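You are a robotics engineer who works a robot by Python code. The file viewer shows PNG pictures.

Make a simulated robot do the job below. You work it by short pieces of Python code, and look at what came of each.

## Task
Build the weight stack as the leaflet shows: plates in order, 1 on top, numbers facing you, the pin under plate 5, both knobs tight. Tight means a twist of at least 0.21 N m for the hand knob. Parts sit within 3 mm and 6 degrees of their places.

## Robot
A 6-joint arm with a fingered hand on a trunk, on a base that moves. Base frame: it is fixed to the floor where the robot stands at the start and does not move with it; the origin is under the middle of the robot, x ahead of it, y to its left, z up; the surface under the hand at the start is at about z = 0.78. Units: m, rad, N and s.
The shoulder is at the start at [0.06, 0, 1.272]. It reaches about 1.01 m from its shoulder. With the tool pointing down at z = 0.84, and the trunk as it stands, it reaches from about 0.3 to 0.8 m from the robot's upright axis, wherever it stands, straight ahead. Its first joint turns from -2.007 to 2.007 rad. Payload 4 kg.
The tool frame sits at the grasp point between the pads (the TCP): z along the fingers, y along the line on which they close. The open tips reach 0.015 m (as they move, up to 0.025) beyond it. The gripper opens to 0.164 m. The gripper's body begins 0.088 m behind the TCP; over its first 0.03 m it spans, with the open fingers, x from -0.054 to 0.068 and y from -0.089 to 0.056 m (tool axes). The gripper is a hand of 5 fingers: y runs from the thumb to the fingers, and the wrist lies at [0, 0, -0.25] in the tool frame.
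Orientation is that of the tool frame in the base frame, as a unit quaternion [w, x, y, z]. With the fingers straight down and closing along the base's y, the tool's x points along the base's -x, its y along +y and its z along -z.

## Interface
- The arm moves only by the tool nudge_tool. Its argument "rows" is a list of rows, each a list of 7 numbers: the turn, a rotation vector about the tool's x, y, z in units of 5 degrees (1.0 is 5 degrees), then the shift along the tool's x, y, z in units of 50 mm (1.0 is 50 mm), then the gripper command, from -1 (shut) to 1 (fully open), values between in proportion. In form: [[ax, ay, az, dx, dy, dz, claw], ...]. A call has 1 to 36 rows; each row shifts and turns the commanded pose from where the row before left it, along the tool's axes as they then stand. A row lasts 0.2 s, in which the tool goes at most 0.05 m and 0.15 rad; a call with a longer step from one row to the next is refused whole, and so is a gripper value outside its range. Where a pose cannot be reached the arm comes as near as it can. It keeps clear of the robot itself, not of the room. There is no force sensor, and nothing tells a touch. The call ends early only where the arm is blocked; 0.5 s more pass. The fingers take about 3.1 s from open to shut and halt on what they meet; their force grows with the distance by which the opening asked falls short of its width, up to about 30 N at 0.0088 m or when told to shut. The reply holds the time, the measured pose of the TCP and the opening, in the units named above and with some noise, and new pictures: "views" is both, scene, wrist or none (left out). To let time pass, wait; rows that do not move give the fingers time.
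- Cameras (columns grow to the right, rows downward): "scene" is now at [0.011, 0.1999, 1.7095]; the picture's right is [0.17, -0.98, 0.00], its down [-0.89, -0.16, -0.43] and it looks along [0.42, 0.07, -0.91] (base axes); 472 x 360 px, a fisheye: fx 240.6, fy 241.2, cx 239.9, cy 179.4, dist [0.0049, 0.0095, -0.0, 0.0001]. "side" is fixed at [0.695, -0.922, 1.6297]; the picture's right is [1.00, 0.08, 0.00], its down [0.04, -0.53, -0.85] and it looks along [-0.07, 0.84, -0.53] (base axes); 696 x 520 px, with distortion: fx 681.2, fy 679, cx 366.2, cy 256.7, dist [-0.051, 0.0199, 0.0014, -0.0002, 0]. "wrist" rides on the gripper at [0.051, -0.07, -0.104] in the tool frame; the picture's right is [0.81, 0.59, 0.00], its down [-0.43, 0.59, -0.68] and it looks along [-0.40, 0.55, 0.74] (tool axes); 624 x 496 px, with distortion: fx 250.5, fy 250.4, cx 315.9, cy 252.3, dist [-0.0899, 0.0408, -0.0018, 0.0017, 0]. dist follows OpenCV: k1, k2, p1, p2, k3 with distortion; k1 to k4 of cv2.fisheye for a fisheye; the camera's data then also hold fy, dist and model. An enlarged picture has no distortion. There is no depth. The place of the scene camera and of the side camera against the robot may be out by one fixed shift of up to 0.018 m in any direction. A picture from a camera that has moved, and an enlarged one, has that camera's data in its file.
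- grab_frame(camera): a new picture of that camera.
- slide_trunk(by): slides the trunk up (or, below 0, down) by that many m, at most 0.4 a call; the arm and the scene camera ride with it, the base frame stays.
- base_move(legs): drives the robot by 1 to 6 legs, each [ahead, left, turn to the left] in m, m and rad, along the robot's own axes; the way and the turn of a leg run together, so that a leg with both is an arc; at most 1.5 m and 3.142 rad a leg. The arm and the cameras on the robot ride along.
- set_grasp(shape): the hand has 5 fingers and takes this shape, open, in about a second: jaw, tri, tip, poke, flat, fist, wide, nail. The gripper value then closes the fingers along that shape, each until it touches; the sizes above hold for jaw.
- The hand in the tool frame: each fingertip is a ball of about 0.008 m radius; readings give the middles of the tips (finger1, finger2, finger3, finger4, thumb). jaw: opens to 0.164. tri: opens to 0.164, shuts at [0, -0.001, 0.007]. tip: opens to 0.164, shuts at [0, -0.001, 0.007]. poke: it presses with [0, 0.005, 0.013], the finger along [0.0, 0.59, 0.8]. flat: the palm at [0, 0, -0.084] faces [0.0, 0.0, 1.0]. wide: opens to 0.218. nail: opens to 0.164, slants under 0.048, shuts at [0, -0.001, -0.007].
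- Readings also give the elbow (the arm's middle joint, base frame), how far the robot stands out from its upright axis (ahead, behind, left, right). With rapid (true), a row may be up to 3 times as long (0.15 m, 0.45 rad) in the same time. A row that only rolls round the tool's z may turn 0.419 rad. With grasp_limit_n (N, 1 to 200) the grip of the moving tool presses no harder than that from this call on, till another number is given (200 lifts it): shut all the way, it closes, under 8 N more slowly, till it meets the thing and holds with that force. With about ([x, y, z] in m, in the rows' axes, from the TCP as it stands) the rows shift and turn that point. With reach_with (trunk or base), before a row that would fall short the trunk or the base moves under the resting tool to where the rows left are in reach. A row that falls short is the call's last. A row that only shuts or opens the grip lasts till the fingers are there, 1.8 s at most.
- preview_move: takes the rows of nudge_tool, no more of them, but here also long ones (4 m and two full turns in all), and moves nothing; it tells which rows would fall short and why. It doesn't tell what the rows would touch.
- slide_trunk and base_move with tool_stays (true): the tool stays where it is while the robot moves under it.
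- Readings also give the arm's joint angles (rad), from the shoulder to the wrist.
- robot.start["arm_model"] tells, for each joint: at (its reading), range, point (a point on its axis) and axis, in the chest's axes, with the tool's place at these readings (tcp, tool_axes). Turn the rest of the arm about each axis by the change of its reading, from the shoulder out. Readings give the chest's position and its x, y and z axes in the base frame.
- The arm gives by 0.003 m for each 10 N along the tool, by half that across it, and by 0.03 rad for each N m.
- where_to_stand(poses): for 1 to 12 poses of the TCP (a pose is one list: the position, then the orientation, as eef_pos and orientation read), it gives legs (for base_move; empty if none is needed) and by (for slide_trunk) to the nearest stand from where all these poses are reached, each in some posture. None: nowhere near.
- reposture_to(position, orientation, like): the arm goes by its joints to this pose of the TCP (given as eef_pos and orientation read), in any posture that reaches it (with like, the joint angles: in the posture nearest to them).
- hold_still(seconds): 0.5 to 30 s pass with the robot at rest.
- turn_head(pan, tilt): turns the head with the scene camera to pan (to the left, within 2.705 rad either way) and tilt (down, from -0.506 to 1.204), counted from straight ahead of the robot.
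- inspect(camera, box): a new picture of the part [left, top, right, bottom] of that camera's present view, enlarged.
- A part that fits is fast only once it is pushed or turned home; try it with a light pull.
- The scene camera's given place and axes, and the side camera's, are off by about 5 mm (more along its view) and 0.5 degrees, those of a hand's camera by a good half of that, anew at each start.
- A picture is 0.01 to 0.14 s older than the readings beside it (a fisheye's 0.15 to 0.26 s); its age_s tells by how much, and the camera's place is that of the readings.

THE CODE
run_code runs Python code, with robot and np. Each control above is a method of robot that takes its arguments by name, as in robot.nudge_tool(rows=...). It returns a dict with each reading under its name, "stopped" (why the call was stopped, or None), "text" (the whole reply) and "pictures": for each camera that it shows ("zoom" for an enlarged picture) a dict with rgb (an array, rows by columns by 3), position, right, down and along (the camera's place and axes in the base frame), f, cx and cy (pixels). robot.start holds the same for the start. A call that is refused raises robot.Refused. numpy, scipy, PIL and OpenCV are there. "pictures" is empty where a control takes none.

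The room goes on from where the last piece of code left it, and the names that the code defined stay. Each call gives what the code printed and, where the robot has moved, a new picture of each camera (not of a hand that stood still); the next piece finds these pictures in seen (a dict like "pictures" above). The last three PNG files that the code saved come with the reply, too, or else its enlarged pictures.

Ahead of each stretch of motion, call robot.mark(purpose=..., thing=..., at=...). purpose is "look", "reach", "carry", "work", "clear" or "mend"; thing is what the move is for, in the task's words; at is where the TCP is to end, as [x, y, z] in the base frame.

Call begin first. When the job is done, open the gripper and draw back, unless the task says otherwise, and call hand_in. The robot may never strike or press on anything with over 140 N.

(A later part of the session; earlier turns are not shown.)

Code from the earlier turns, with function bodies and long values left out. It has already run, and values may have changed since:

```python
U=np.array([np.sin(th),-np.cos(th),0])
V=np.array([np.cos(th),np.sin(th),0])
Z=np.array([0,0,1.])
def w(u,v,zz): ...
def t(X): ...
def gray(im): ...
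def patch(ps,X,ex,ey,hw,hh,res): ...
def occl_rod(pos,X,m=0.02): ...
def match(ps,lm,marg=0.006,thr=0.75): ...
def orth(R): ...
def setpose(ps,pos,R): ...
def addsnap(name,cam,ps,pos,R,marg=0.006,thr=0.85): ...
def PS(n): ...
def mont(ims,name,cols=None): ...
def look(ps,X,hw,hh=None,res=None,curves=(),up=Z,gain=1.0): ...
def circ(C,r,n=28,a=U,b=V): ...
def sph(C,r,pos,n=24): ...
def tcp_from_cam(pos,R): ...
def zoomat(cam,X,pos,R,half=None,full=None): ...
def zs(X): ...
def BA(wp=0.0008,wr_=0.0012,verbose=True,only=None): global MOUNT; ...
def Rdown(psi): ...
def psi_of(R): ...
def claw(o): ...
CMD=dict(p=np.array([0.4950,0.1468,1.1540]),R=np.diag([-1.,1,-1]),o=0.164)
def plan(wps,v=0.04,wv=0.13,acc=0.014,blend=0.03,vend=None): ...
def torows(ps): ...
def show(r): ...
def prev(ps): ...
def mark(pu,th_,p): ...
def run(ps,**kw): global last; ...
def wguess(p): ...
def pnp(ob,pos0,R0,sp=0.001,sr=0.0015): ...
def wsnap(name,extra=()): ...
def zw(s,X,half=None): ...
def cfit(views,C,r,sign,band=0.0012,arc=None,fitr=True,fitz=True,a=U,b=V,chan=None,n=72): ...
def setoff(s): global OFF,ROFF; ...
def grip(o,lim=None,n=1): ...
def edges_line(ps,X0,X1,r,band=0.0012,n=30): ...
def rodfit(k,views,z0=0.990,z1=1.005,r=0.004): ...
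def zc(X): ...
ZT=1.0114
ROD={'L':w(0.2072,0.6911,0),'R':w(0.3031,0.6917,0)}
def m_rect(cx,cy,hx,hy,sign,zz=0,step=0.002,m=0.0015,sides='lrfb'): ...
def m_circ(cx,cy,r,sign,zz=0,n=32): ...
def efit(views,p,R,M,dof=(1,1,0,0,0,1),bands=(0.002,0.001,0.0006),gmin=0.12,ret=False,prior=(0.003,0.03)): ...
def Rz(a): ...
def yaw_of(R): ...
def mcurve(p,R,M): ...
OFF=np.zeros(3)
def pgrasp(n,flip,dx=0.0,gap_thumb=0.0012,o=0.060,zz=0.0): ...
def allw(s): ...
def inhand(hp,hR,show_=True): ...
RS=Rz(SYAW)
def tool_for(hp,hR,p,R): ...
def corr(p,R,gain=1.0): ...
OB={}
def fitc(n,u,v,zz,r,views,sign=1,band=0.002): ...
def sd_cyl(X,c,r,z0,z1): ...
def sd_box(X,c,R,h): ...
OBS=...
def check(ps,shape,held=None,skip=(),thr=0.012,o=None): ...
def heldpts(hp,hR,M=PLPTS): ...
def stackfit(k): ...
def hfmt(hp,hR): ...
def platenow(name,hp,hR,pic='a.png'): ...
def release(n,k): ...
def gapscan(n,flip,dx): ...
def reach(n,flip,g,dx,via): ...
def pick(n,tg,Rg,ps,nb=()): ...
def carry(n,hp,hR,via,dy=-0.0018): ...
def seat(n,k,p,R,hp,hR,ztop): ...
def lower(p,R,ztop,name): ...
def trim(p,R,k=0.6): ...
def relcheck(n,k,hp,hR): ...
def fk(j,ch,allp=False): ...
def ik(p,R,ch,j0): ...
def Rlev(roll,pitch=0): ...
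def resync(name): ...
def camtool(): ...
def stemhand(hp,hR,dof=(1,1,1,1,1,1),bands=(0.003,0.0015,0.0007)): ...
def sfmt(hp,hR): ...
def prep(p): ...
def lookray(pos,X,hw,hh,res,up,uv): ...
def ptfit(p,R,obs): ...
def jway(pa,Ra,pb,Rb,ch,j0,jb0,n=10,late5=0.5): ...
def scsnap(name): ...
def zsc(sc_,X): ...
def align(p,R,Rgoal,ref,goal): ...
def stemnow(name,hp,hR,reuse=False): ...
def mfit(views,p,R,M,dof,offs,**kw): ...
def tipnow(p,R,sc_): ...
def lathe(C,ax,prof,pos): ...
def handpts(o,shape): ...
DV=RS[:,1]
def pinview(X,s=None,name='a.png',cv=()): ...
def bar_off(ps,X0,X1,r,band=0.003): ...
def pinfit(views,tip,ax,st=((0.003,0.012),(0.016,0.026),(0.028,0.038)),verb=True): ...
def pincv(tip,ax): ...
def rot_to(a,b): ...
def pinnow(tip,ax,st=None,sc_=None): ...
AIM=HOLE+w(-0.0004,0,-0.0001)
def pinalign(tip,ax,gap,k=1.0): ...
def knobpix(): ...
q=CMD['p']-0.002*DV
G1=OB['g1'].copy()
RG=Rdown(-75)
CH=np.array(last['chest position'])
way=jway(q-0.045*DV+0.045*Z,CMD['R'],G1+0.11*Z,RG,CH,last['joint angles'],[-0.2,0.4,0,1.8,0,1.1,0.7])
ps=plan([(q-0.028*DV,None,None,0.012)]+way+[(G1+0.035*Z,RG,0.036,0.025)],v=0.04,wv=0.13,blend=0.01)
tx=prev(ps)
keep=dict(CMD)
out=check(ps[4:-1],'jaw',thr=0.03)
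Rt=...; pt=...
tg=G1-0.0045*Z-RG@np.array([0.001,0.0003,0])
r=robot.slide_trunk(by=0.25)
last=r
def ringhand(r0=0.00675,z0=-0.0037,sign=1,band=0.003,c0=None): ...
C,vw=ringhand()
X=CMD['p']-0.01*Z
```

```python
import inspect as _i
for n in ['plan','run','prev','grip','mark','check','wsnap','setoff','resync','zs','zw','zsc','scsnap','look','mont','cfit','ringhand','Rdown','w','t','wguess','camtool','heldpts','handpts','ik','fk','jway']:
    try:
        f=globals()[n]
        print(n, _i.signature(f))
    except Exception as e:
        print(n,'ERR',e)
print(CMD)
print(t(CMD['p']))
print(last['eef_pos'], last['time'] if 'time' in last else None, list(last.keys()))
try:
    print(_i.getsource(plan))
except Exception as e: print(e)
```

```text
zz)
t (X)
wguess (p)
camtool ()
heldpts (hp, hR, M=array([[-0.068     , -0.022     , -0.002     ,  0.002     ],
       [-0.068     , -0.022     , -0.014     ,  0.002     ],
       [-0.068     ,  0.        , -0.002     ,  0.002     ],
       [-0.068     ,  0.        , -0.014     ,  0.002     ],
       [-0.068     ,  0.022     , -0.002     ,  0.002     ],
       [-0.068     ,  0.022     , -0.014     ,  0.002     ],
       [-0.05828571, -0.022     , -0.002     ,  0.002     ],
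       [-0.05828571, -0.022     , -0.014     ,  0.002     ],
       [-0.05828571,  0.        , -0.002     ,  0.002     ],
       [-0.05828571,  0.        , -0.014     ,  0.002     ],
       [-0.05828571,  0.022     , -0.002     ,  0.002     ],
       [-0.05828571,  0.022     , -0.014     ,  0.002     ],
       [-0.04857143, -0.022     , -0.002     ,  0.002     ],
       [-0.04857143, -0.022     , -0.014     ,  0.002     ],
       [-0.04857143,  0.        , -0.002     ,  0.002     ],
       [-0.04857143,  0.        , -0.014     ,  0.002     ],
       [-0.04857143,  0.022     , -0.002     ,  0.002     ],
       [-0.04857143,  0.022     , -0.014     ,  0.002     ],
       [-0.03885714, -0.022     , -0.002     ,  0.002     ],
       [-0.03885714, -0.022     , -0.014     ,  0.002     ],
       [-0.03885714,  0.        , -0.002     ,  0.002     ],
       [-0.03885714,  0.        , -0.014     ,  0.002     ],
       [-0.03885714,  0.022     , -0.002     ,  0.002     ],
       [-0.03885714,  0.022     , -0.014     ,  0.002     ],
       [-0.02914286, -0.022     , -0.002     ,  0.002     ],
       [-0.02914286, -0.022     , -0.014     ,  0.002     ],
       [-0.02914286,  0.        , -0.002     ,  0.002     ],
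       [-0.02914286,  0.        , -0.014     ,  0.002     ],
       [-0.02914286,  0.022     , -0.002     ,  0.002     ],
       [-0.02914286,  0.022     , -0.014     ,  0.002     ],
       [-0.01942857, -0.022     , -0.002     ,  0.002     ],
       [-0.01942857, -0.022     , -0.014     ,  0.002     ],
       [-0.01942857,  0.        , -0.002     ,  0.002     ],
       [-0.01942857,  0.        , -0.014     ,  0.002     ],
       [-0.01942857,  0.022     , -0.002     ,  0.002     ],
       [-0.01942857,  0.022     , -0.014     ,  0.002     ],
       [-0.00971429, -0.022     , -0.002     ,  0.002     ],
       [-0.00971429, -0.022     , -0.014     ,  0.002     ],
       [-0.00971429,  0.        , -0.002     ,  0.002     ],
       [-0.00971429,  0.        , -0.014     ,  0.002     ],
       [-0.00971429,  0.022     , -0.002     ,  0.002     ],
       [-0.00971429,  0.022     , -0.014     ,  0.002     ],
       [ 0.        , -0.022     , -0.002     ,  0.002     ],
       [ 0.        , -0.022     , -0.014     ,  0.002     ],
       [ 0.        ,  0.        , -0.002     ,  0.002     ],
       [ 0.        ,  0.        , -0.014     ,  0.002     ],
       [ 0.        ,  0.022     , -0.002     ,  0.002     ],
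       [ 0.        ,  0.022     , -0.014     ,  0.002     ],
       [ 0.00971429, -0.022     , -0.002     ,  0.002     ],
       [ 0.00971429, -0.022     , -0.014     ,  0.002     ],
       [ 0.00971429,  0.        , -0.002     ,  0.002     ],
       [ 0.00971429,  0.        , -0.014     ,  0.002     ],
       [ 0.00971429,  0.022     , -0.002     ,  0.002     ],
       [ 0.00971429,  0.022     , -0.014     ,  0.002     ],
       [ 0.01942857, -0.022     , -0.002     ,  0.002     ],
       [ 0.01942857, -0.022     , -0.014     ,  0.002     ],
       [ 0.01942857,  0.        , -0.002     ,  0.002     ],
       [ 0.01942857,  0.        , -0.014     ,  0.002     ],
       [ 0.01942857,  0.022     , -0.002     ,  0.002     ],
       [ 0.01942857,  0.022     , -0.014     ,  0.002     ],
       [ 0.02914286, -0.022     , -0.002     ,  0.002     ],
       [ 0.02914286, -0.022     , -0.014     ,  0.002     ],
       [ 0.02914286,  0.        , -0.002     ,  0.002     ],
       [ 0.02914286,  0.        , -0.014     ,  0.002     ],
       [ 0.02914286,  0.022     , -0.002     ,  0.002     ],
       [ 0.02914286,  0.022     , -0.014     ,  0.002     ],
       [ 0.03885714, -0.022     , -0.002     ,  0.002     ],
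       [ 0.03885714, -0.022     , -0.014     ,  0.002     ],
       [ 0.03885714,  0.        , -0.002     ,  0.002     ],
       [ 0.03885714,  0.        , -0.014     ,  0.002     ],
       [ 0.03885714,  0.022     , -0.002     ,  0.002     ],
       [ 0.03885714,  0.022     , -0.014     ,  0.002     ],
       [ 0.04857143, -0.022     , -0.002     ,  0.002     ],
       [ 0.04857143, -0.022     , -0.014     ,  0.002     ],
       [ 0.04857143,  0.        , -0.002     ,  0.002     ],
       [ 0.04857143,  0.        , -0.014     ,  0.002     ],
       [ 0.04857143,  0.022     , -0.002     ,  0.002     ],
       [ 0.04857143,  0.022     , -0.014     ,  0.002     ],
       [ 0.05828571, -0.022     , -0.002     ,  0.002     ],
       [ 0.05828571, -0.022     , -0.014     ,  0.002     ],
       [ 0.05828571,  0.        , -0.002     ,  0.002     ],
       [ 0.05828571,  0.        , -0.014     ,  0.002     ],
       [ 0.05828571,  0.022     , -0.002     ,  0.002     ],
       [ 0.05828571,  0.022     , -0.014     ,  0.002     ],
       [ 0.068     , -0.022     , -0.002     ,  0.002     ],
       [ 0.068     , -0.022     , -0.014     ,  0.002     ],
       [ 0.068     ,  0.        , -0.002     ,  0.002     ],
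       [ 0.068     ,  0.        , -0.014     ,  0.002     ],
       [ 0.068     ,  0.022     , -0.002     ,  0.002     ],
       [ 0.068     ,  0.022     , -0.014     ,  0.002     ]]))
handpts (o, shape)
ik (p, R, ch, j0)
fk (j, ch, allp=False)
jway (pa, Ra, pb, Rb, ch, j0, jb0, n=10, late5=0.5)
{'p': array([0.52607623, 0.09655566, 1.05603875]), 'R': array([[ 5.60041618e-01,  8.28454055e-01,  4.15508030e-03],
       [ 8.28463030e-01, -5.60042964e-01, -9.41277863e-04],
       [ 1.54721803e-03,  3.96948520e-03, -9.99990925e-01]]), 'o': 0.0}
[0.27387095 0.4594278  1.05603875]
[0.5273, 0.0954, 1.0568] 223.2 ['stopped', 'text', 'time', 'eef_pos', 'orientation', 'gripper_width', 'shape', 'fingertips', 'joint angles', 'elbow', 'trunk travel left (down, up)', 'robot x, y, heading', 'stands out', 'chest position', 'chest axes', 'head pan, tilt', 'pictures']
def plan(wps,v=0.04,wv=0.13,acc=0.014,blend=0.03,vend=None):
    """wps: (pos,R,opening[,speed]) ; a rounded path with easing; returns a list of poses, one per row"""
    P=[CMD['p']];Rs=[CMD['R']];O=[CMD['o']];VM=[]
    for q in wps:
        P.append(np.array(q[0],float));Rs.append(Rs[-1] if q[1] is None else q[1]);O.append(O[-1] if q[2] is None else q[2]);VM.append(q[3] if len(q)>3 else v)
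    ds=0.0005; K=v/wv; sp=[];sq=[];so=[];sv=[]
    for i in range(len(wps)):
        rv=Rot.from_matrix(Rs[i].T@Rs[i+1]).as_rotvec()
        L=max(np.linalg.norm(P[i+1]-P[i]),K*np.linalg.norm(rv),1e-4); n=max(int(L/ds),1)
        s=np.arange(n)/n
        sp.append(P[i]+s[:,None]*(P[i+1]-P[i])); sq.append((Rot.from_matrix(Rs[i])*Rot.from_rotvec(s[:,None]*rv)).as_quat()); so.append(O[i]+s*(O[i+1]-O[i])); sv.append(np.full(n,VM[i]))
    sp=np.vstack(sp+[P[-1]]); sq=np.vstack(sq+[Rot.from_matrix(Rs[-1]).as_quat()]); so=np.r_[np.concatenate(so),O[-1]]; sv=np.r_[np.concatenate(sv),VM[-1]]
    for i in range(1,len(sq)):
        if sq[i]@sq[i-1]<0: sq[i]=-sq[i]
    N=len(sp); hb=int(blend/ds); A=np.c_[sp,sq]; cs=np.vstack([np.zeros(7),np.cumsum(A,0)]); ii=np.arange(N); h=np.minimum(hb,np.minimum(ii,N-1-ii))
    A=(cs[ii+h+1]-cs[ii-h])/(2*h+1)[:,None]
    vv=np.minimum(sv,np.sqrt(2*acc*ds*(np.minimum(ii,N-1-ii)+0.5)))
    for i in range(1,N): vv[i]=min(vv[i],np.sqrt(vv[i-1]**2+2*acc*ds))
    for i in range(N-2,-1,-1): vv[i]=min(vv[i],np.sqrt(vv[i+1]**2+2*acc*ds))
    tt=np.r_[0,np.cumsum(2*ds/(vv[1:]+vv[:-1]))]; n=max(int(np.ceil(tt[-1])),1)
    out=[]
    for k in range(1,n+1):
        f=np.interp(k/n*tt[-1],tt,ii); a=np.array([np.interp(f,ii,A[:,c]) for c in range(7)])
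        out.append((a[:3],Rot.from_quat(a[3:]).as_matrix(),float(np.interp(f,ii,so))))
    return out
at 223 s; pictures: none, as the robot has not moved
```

```python
print(ROD, ZT, OFF, ROFF)
hole=np.array([-0.0007,0.0004,0.0])
RR=Rdown(-54) if np.allclose(Rdown(-54)@Rdown(-54).T,np.eye(3)) else None
rodR=w(*ROD['R'],0) if len(ROD['R'])==2 else ROD['R']
print(rodR, t(np.array(rodR)))
```

```text
{'L': array([0.6564744 , 0.29931992, 0.        ]), 'R': array([0.72009417, 0.22755854, 0.        ])} 1.0114 [ 0.00020632  0.00162808 -0.00345797] [[ 9.99992115e-01 -3.90516859e-03  7.20910682e-04]
 [ 3.90337621e-03  9.99989328e-01  2.47115012e-03]
 [-7.30553247e-04 -2.46831665e-03  9.99996687e-01]]
[0.72009417 0.22755854 0.        ] [0.3031 0.6917 0.    ]
at 223 s; pictures: none, as the robot has not moved
```

```python
Rr=Rdown(-54)
ph=ROD['R']+1.046*Z-Rr@hole
SPH=np.array([[0.009*np.cos(a),0.009*np.sin(a),zz,0.002] for a in np.linspace(0,6.28,8) for zz in(0,0.012,0.0235)])
ps=plan([(ph+0.012*Z-0.0*V,Rr,None),(ph,Rr,None,0.012)],blend=0.02)
print(prev(ps)); check(ps,'jaw',held=SPH,o=0.017)
ps2=plan([(ph+0.012*Z,Rr,None),(ph-0.084*Z,Rr,None,0.012)],blend=0.01); print(prev(ps2)); check(ps2,'jaw',o=0.017)
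ch=np.array(last['chest position']); print(ik(ph+0.012*Z,Rr,ch,last['joint angles']))
```

```text
every row is in reach
fingertips at the last pose, as now bent (base frame): [[0.719, 0.244, 1.041], [0.734, 0.233, 1.041], [0.73, 0.216, 1.041], [0.712, 0.213, 1.04], [0.705, 0.23, 1.041]]
10 rows; near: {'rodR': (0.0099, 'held', 9)}
every row is in reach
fingertips at the last pose, as now bent (base frame): [[0.719, 0.244, 0.957], [0.734, 0.233, 0.957], [0.73, 0.216, 0.957], [0.712, 0.214, 0.956], [0.705, 0.231, 0.957]]
17 rows; near: {'rodR': (0.0018, 'f3', 16), 'head': (0.0027, 'f5', 16)}
(array([-4.17302436e-01,  9.30569648e-01,  0.00000000e+00,  9.46319328e-01,
       -8.39793729e-04,  1.26618891e+00,  6.40964961e-01]), 1.9968573309794974e-07, 0.14753109467926828)
at 223 s; pictures: scene, wrist, side
```

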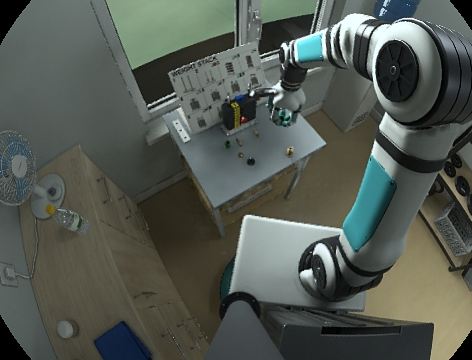

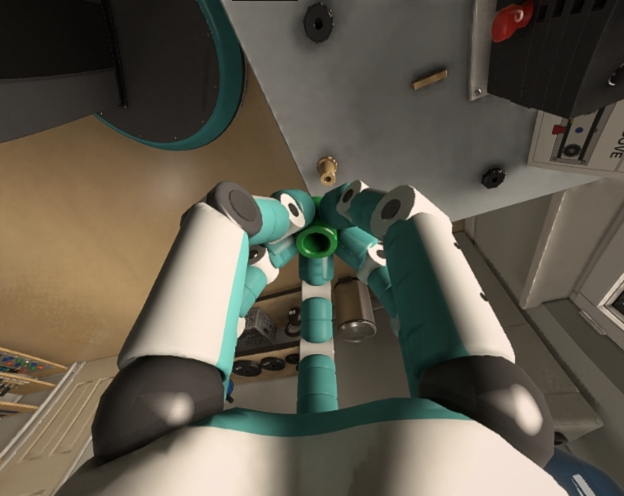

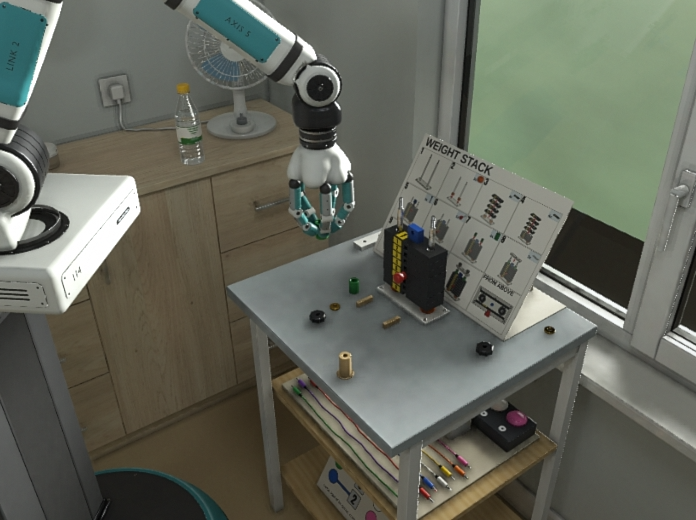

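```python
mark('carry','green spacer',ph-0.08*Z)
r=run(ps)
s=wsnap('g1'); setoff(s)
C,vw=ringhand(c0=np.array([-0.0007,0.0004,-0.0037]))
pt,Rt=tcp_from_cam(s['pos'],s['R'])
hc=pt+Rt@C; bt=pt+Rt@np.array([C[0],C[1],0.0255])
print('hole top - rod',np.round(1000*t(hc-ROD['R']),2),'bottom',np.round(1000*t(bt-ROD['R']),2))
X=ROD['R']+1.02*Z
sv=zs(X); sc_=scsnap('g1s'); cv_=zsc(sc_,X); wv=zw(s,ROD['R']+1.01*Z)
cur=[circ(ROD['R']+ZT*Z,0.004,16),circ(bt,0.011,24)]
mont([look(sv,X,0.03),look(sv,X,0.03,curves=cur),look(cv_,X,0.03,curves=cur),look(wv,ROD['R']+1.01*Z,0.03,curves=cur)],'a.png',2)
```

```text
t 225.6 at [0.3029 0.6916 1.0471] psi -53.5 err mm [ 0.6 -0.4  1.1] mrad [-2.   0.1  8. ] w 0.0168 stopped None j [-0.412, 0.92, 0.0, 0.986, 0.002, 1.236, 0.63] chest z 1.2125
g1 n 21 res 0.03 tcp [0.3005 0.6913 1.0469] -cmd mm [-1.89 -0.77  0.88] mrad [-0.6  2.1  5.4]
OFF [-1.89 -0.77  0.88] [-0.6  2.1  5.4]
ring in hand [-0.55  0.23 -3.7 ] 0.085
hole top - rod [-2.10000e+00 -7.40000e-01  1.05058e+03] bottom [-2.17000e+00 -7.60000e-01  1.02138e+03]
g1s 37 8.178957581111666e-05
at 226 s; pictures: scene, wrist, side, a.png
```

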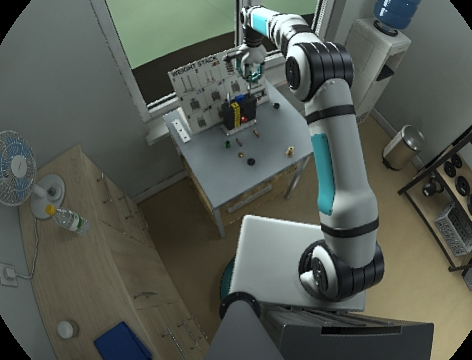

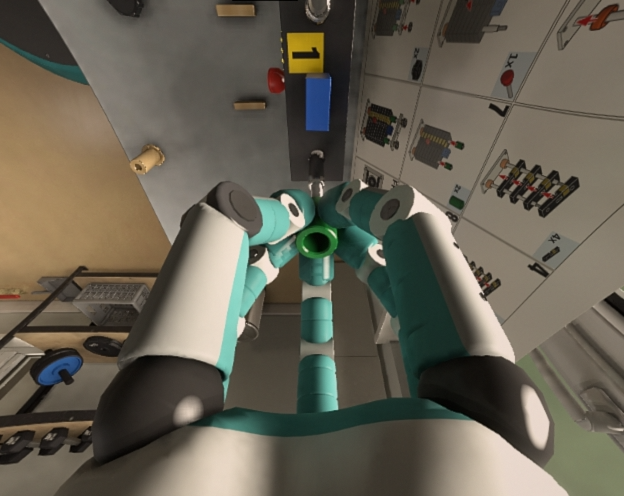

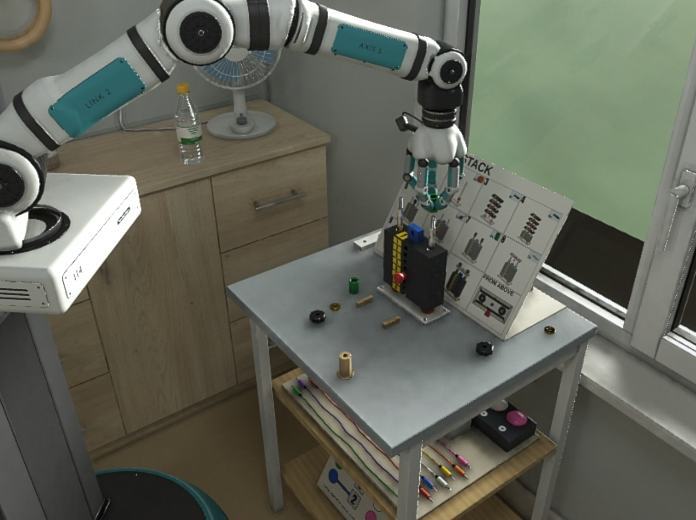

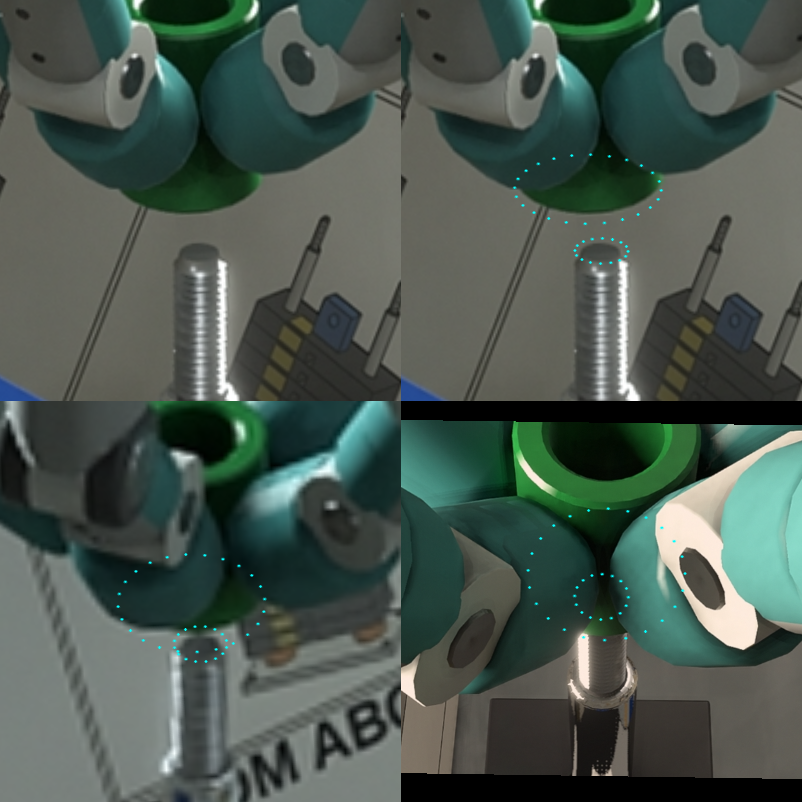

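```python
sv2=zs(hc); cv2_=zsc(sc_,hc); wv2=zw(s,hc)
prof=[(0,0.0102),(-0.0008,0.011),(-0.029,0.011)]
def sp_curves(c,ax=Z): return [circ(c,0.00675,24),circ(c,0.011,36),circ(c-0.0285*ax,0.011,36)]
mont([look(v_,hc-0.01*Z,0.025,curves=sp_curves(hc),gain=1.4) for v_ in(sv2,cv2_,wv2)]+[look(v_,hc-0.01*Z,0.025,gain=1.4) for v_ in(sv2,cv2_,wv2)],'a.png',3)
```

```text
at 226 s; pictures: a.png
```

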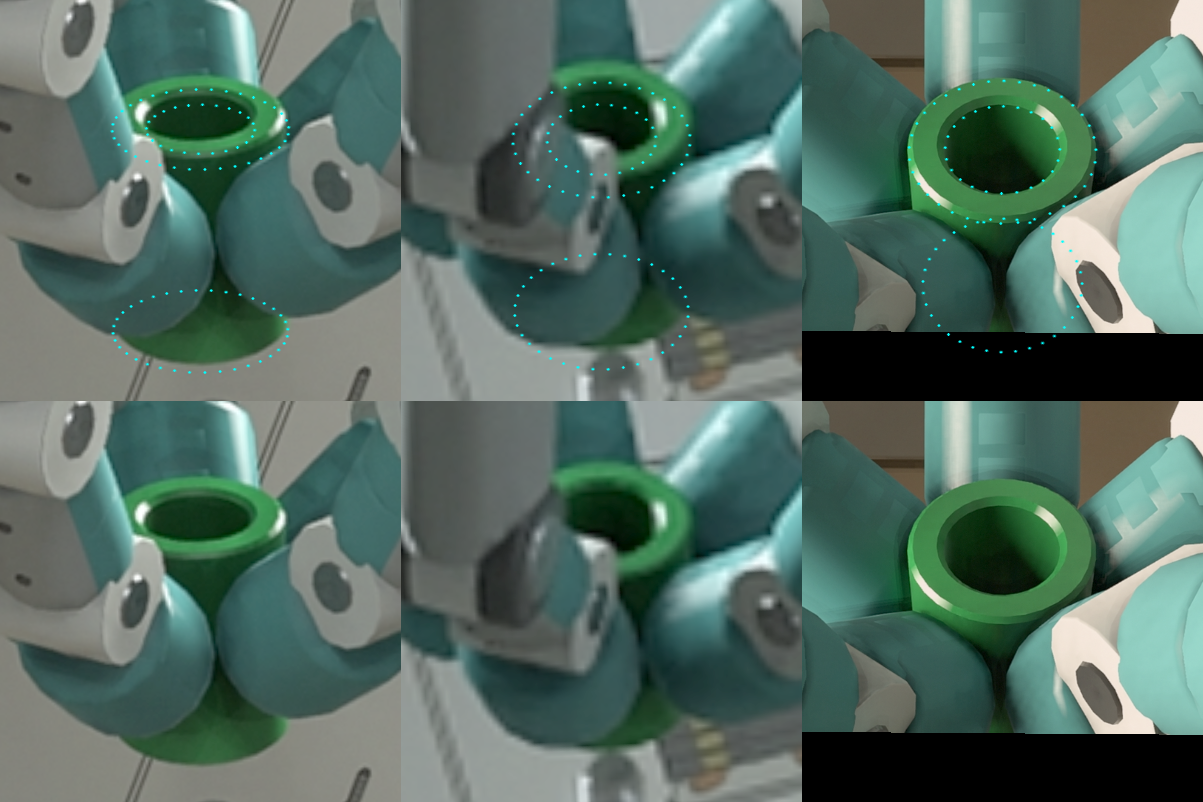

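```python
d=(hc-s['pos']); d/=np.linalg.norm(d)
c0=hc-0.0022*d
gch=lambda a:a[...,1]
C3,rr,e=cfit([sv2,cv2_,wv2],c0,0.00675,1,band=0.001,fitr=True,fitz=True,chan=gch)
print(np.round(1000*t(C3-ROD['R']),2),rr,e,'tool',np.round(1000*Rt.T@(C3-pt),2))
mont([look(v_,hc-0.01*Z,0.025,curves=sp_curves(C3,-Rt[:,2]),gain=1.4) for v_ in(sv2,cv2_,wv2)],'a.png',3)
```

```text
[-3.00000e+00 -6.20000e-01  1.05176e+03] 0.006786726373411324 0.2195149984456942 tool [ 0.08 -0.42 -4.87]
at 226 s; pictures: a.png
```

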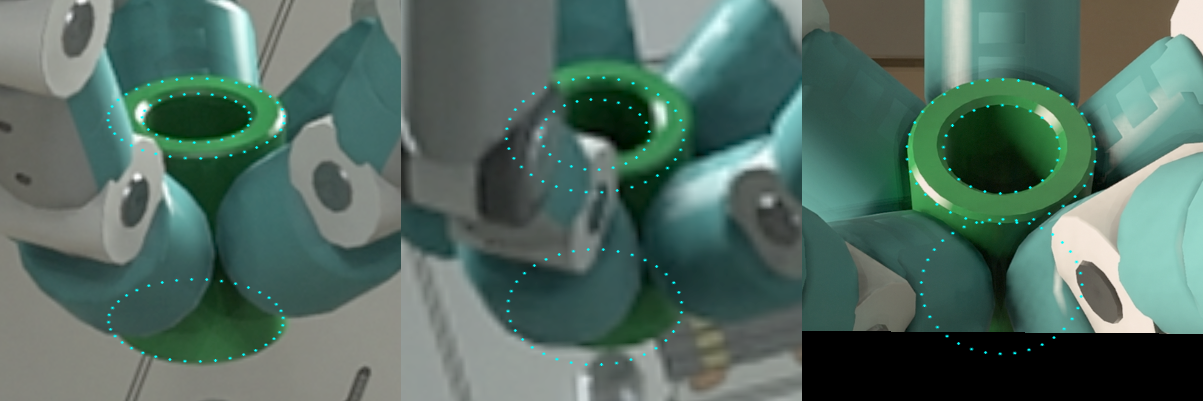

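```python
HOLE=np.array([0.00008,-0.00042,-0.00487])
p1=CMD['p']+0.0028*U+0.0005*V
ps=plan([(p1-0.004*Z,None,None,0.006),(p1-0.03*Z,None,None,0.008)],blend=0.002)
r=run(ps)
s=wsnap('g2'); setoff(s); pt,Rt=tcp_from_cam(s['pos'],s['R'])
C,vw=ringhand(z0=HOLE[2],c0=HOLE); hc=pt+Rt@C
print('hole top - rod',np.round(1000*t(hc-ROD['R']),2))
sv2=zs(hc-0.015*Z); wv2=zw(s,hc-0.01*Z)
cur=sp_curves(hc,-Rt[:,2])+[circ(ROD['R']+0.9865*Z,0.006,20)]
mont([look(v_,hc-0.02*Z,0.03,curves=cur,gain=1.4) for v_ in(sv2,wv2)]+[look(sv2,hc-0.02*Z,0.03,gain=1.4)],'a.png',3)
```

```text
t 227.1 at [0.3069 0.6929 1.0166] psi -53.7 err mm [1.7 0.4 0.6] mrad [0.  0.  5.2] w 0.0167 stopped None j [-0.408, 0.958, 0.0, 0.995, 0.002, 1.187, 0.627] chest z 1.2125
g2 n 18 res 0.03 tcp [0.3042 0.6924 1.0164] -cmd mm [-0.92 -0.12  0.39] mrad [0.9 1.9 4.6]
OFF [-0.92 -0.12  0.39] [0.9 1.9 4.6]
ring in hand [ 0.1  -0.28 -4.87] 0.033
hole top - rod [8.70000e-01 6.30000e-01 1.02126e+03]
at 227 s; pictures: scene, wrist, side, a.png
```

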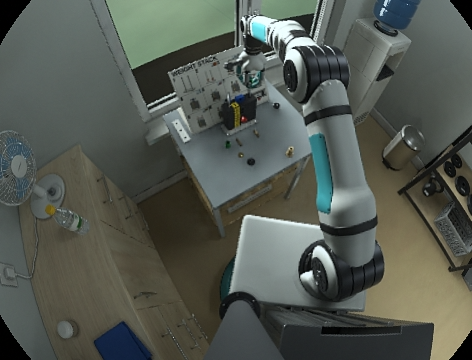

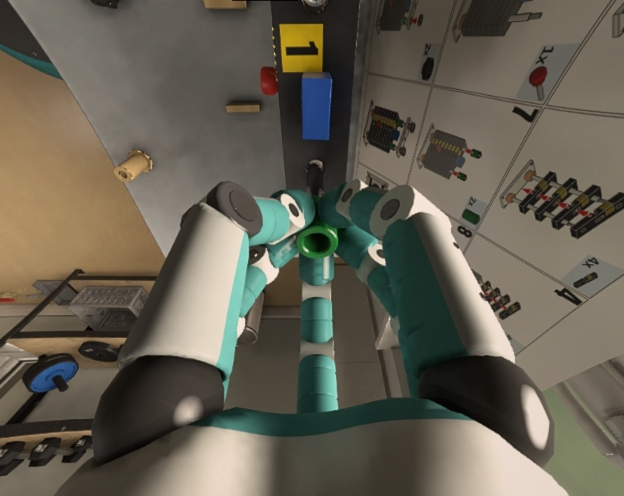

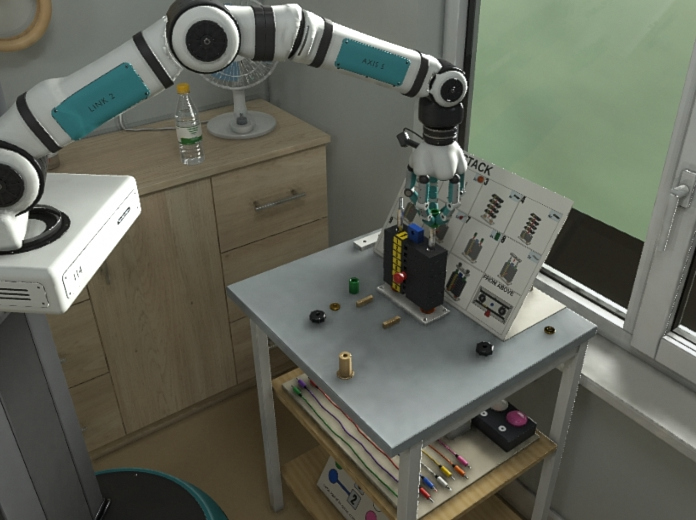

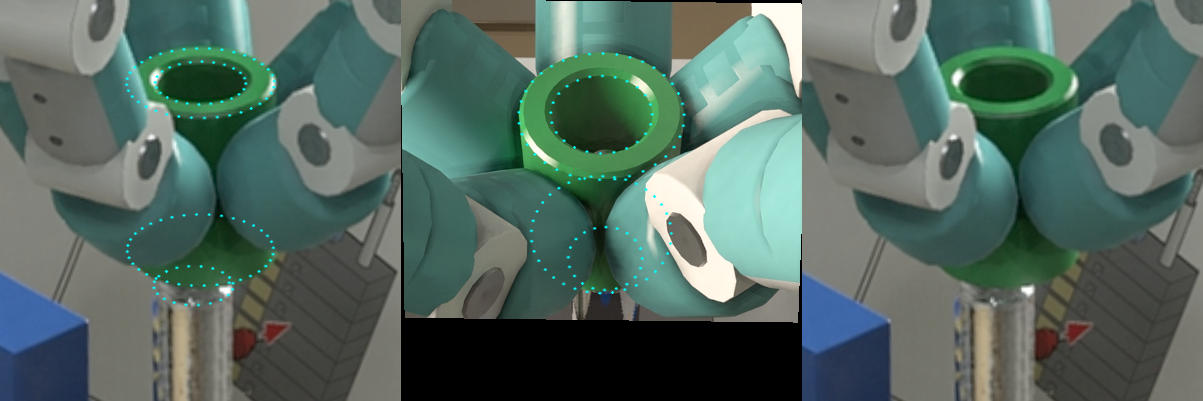

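```python
p1=CMD['p']-0.0009*U-0.0007*V
ps=plan([(p1-0.002*Z,None,None,0.003),(p1-0.012*Z,None,None,0.004),(np.r_[p1[:2],0.963],None,None,0.012)],blend=0.001)
r=run(ps)
s=wsnap('g3'); setoff(s); pt,Rt=tcp_from_cam(s['pos'],s['R'])
hc=pt+Rt@HOLE
print('hole top - rod',np.round(1000*t(hc-ROD['R']),2))
sv2=zs(hc-0.015*Z); wv2=zw(s,hc-0.0*Z)
cur=sp_curves(hc,-Rt[:,2])
mont([look(v_,hc-0.01*Z,0.035,curves=cur,gain=1.4) for v_ in(sv2,wv2)]+[look(sv2,hc-0.01*Z,0.035,gain=1.4)],'a.png',3)
```

```text
t 228.9 at [0.306  0.6918 0.9644] psi -53.7 err mm [ 1.8 -0.   1.4] mrad [0.  0.  5.2] w 0.0167 stopped None j [-0.41, 1.019, 0.0, 1.019, 0.002, 1.101, 0.628] chest z 1.2125
g3 n 14 res 0.04 tcp [0.3027 0.6915 0.9641] -cmd mm [-1.6  -0.36  1.07] mrad [0.5 1.8 4.1]
OFF [-1.6  -0.36  1.07] [0.5 1.8 4.1]
hole top - rod [-8.1000e-01 -4.2000e-01  9.6894e+02]
at 229 s; pictures: scene, wrist, side, a.png
```

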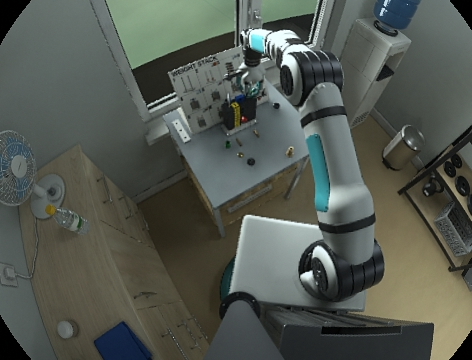

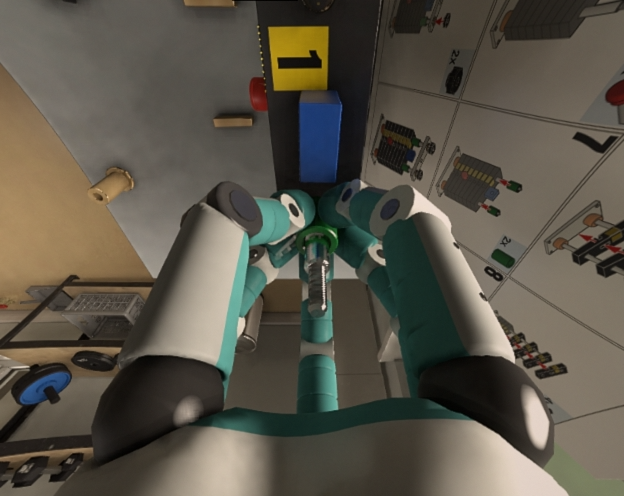

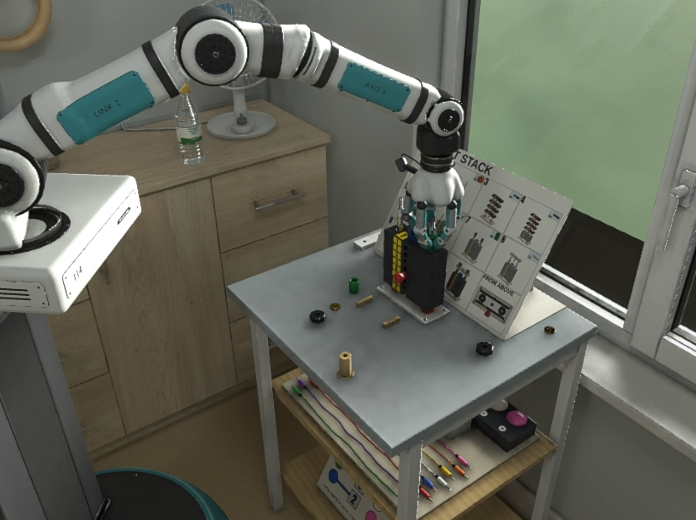

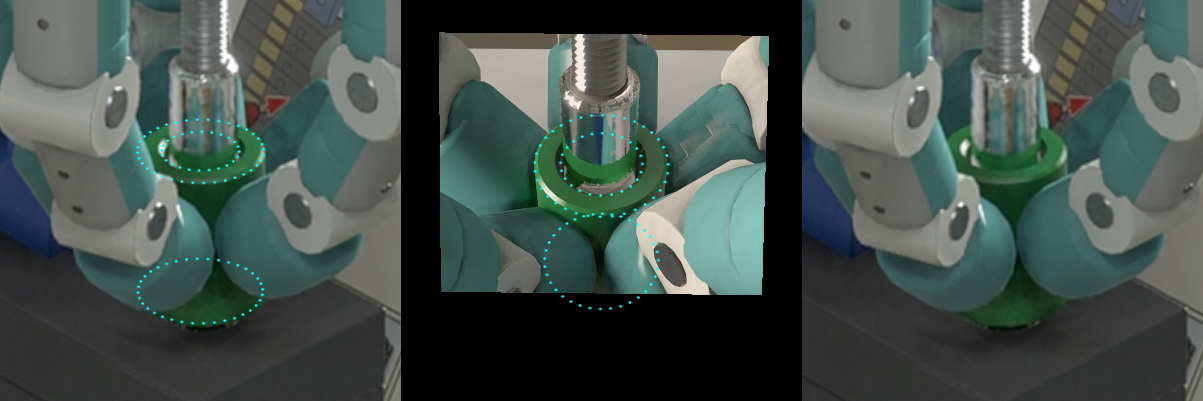

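```python
print(OB['g2'], t(OB['g2']))
g2=np.r_[OB['g2'][:2],0]
OBS['spR']=lambda X:np.hypot(np.maximum(np.linalg.norm(X[:,:2]-ROD['R'][:2],axis=1)-0.011,0),np.maximum(X[:,2]-0.9661,0))
save=dict(CMD)
for psi in(-90,-72,-54,-36,-18,0):
    CMD.update(p=g2+0.95*Z,R=Rdown(psi),o=0.045)
    ps=plan([(g2+0.8075*Z,None,0.045)]); print(psi,end=' '); check(ps,'jaw',skip=('g2','table'),thr=0.03)
    print(np.round(ik(g2+0.8075*Z,Rdown(psi),ch,last['joint angles'])[0],2))
CMD.update(save)
```

```text
[0.56176042 0.29058071 0.81173522] [0.15138841 0.61407936 0.81173522]
-90 7 rows; near: {'rodL': (0.0281, 'f2', 6), 'stack': (0.008, 'body', 6), 'stick2': (0.0135, 'f3', 6), 'base': (0.0194, 'f2', 6)}
[-0.62  1.04  0.    1.46 -0.    0.64  1.47]
-72 7 rows; near: {'rodL': (0.0216, 'f2', 0), 'stack': (-0.0037, 'f2', 6), 'stick2': (0.0097, 'f3', 6), 'base': (0.0144, 'f2', 6)}
[-0.62  1.04  0.    1.46 -0.    0.64  1.16]
-54 7 rows; near: {'rodL': (0.028, 'f2', 0), 'stack': (0.0058, 'f2', 6), 'stick2': (0.0084, 'f3', 6), 'base': (0.0156, 'f2', 6)}
[-0.62  1.04  0.    1.46 -0.    0.64  0.85]
-36 7 rows; near: {'stack': (0.0081, 'body', 6), 'stick2': (0.0097, 'f3', 6), 'base': (0.0221, 'f2', 6)}
[-0.62  1.04  0.    1.46 -0.    0.64  0.53]
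-18 7 rows; near: {'rodL': (0.0281, 'f3', 6), 'stack': (0.0078, 'body', 4), 'stick2': (0.0135, 'f4', 6), 'base': (0.0194, 'f3', 6)}
[-0.62  1.04  0.    1.46 -0.    0.64  0.22]
0 7 rows; near: {'rodL': (0.0216, 'f3', 0), 'stack': (-0.0037, 'f3', 6), 'stick2': (0.0097, 'f4', 6), 'base': (0.0144, 'f3', 6)}
[-0.62  1.04  0.    1.46 -0.    0.64 -0.1 ]
at 229 s; pictures: none, as the robot has not moved
```

```python
R2=Rdown(-33); p0=CMD['p'].copy()
save=dict(CMD); CMD['o']=0.04
ps=plan([(np.r_[p0[:2],1.05],None,0.045,0.03),(g2+1.03*Z+0.01*U-0.01*V,R2,0.045),(g2+0.832*Z,R2,0.045,0.035)],blend=0.02)
print(prev(ps)); o=check(ps,'jaw',skip=('table',),thr=0.012); CMD.update(save)
if min(v[0] for v in o.values())>0.002:
    mark('clear','green spacer',np.r_[p0[:2],1.05]); grip(0.04,200)
    k=next(i for i,q in enumerate(ps) if q[0][2]>1.03)+1
    mark('reach','second green spacer',g2+0.8075*Z)
    r=run(ps)
    s=wsnap('g4'); setoff(s)
    wv=zw(s,OB['g2']); C,rr,e=cfit([wv],OB['g2'],0.00675,1,band=0.002,fitr=False,fitz=False,chan=gch); print(t(C),e)
    mont([look(wv,OB['g2'],0.025,curves=[circ(C,0.00675)])],'a.png')
```

```text
every row is in reach
fingertips at the last pose, as now bent (base frame): [[0.554, 0.304, 0.826], [0.572, 0.3, 0.827], [0.575, 0.282, 0.827], [0.559, 0.273, 0.826], [0.546, 0.287, 0.827]]
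15 rows; near: {'head': (0.0045, 'f5', 0), 'spR': (0.0083, 'f5', 0), 'stack': (0.0078, 'body', 14)}
t 230.3 at [0.3059 0.6918 0.9648] psi -53.7 err mm [ 1.6 -0.1  1.8] mrad [0.  0.  5.2] w 0.0403 stopped None j [-0.41, 1.019, 0.0, 1.019, 0.002, 1.101, 0.628] chest z 1.2125
[[0.0277, -0.0083, 0.0056], [0.0165, 0.0218, 0.007], [-0.016, 0.022, 0.0072], [-0.0251, -0.0072, 0.0057], [0.0, -0.0284, 0.006]]
t 233.7 at [0.1527 0.6126 0.8323] psi -32.9 err mm [ 1.3 -1.5  0.3] mrad [-0.5  4.   1.3] w 0.045 stopped None j [-0.614, 0.967, 0.0, 1.515, 0.005, 0.658, 0.466] chest z 1.2125
g4 n 3 res 0.08 tcp [0.1502 0.6115 0.8332] -cmd mm [-1.15 -2.6   1.24] mrad [-4.2  3.7  1.6]
OFF [-1.15 -2.6   1.24] [-4.2  3.7  1.6]
[0.15133453 0.61405695 0.81173522] 0.022423082496941284
at 234 s; pictures: scene, wrist, side, a.png
```

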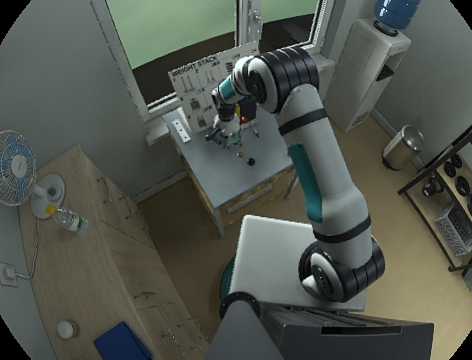

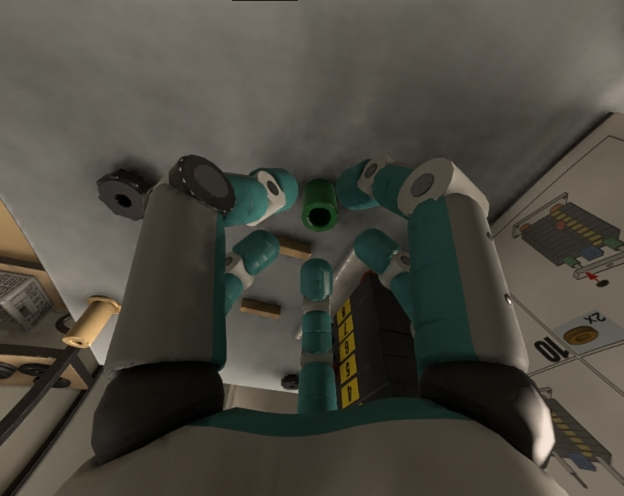

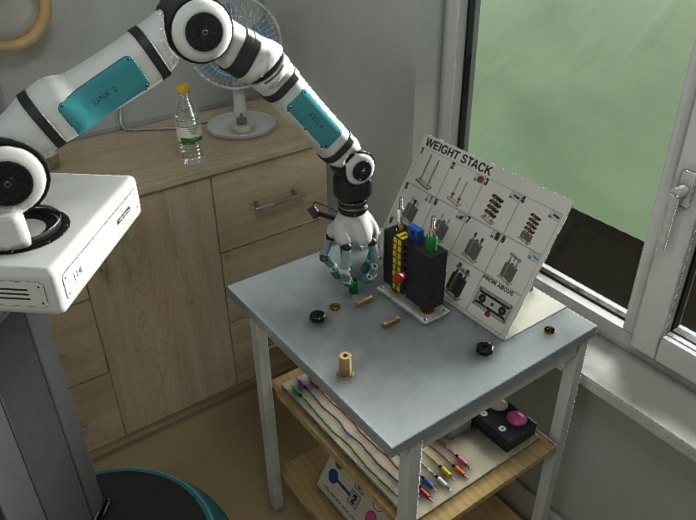

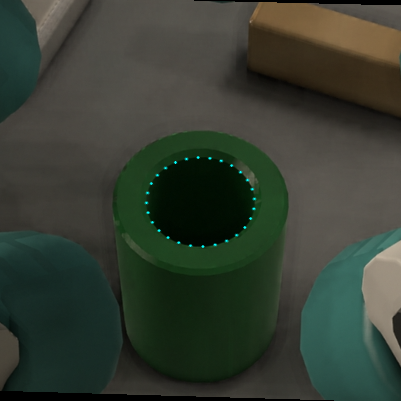

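```python
pg=g2+0.8062*Z+0.001*U+0.002*V
r=run(plan([(pg+0.012*Z,None,None,0.014),(pg,None,0.04,0.01)],blend=0.006))
r=grip(0.0,12)
C,vw=ringhand(z0=HOLE[2],c0=HOLE)
sv=zs(OB['g2']-0.01*Z)
mont([look(sv,OB['g2']-0.01*Z,0.03,gain=1.5),look(vw,C,0.02,curves=[circ(C,0.00675,a=np.eye(3)[0],b=np.eye(3)[1])],up=-Z)],'a.png')
```

```text
t 234.8 at [0.1528 0.6161 0.8079] psi -32.9 err mm [ 0.4 -0.   1.7] mrad [-0.5  4.   1.3] w 0.0421 stopped None j [-0.614, 1.03, 0.0, 1.473, 0.005, 0.639, 0.466] chest z 1.2125
t 236.7 at [0.1528 0.6162 0.808 ] psi -32.9 err mm [0.4 0.1 1.8] mrad [-0.5  4.   1.3] w 0.0212 stopped None j [-0.614, 1.03, 0.0, 1.473, 0.005, 0.637, 0.466] chest z 1.2125
[[0.0155, -0.0057, 0.0026], [0.0091, 0.0119, 0.0062], [-0.0093, 0.0108, 0.0057], [-0.0165, -0.0052, 0.0027], [-0.0003, -0.0176, 0.0054]]
ring in hand [-0.55 -0.92 -4.87] 0.085
at 237 s; pictures: scene, wrist, side, a.png
```

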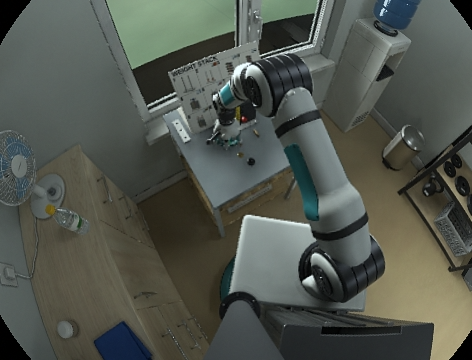

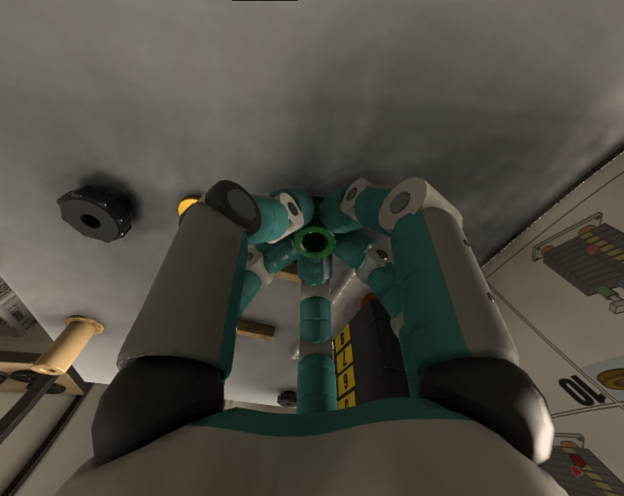

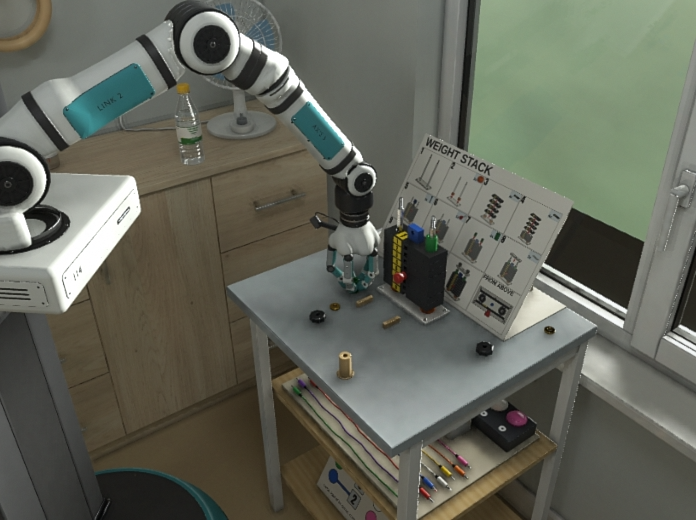

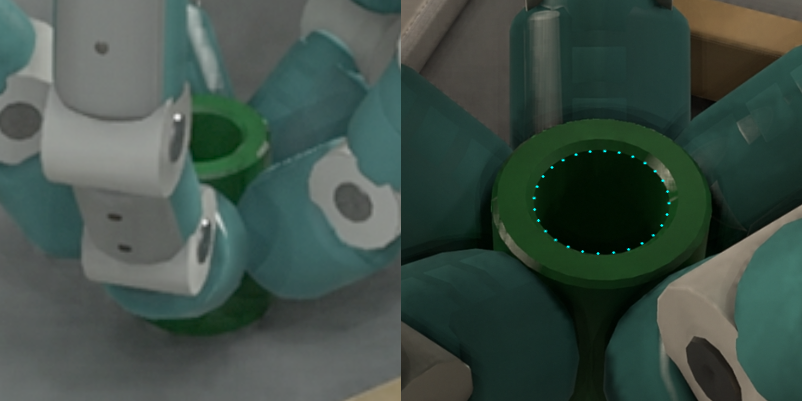

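```python
RL=Rdown(-18); p0=CMD['p'].copy()
ph=ROD['L']+1.045*Z-RL@np.array([0.0,-0.0004,0])+0.0012*U+0.0006*V
ps=plan([(p0+0.02*Z,None,None,0.012),(p0+0.12*Z-0.006*U-0.006*V,None,None),(np.r_[p0[:2],1.06]+0.012*U+0.018*V,RL,None),(ph+0.014*Z,RL,None,0.03),(ph,RL,None,0.012)],blend=0.016)
print(prev(ps)); o=check(ps,'jaw',held=SPH,o=0.017,skip=('g2','table'))
if min(v[0] for v in o.values())>0.004:
    mark('carry','second green spacer',ph-0.082*Z)
    r=run(ps)
    s=wsnap('g5'); setoff(s); pt,Rt=tcp_from_cam(s['pos'],s['R'])
    C,vw=ringhand(z0=HOLE[2],c0=HOLE); hc=pt+Rt@C
    sv2=zs(hc-0.015*Z); wv2=zw(s,hc)
    C3,rr,e=cfit([sv2,wv2],hc,0.00675,1,band=0.001,fitr=False,fitz=True,chan=gch)
    print(np.round(1000*t(hc-ROD['L']),2),np.round(1000*t(C3-ROD['L']),2),rr,e,'tool',np.round(1000*Rt.T@(C3-pt),2))
    cur=sp_curves(C3,-Rt[:,2])+[circ(ROD['L']+ZT*Z,0.004,16)]
    mont([look(v_,hc-0.02*Z,0.03,curves=cur,gain=1.4) for v_ in(sv2,wv2)]+[look(sv2,hc-0.02*Z,0.03,gain=1.4)],'a.png',3)
```

```text
every row is in reach
fingertips at the last pose, as now bent (base frame): [[0.647, 0.31, 1.043], [0.666, 0.311, 1.04], [0.672, 0.294, 1.04], [0.66, 0.281, 1.043], [0.643, 0.291, 1.04]]
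13 rows; near: {'stack': (0.0056, 'body', 0), 'rodL': (0.0086, 'held', 12)}
t 239.7 at [0.2112 0.6921 1.0476] psi -17.8 err mm [2.7 0.1 2.6] mrad [-5.4  4.7  3.7] w 0.0212 stopped None j [-0.541, 0.848, 0.0, 1.11, 0.003, 1.187, 0.134] chest z 1.2125
g5 n 22 res 0.04 tcp [0.2086 0.692  1.0467] -cmd mm [ 0.08 -0.08  1.73] mrad [-6.3  4.3  2.4]
OFF [ 0.08 -0.08  1.73] [-6.3  4.3  2.4]
ring in hand [-0.3  -1.14 -4.87] 0.106
[ 1.36000e+00 -2.40000e-01  1.05161e+03] [ 1.06000e+00 -3.90000e-01  1.05206e+03] 0.00675 0.1020290108883822 tool [-0.06 -1.37 -5.32]
at 240 s; pictures: scene, wrist, side, a.png
```

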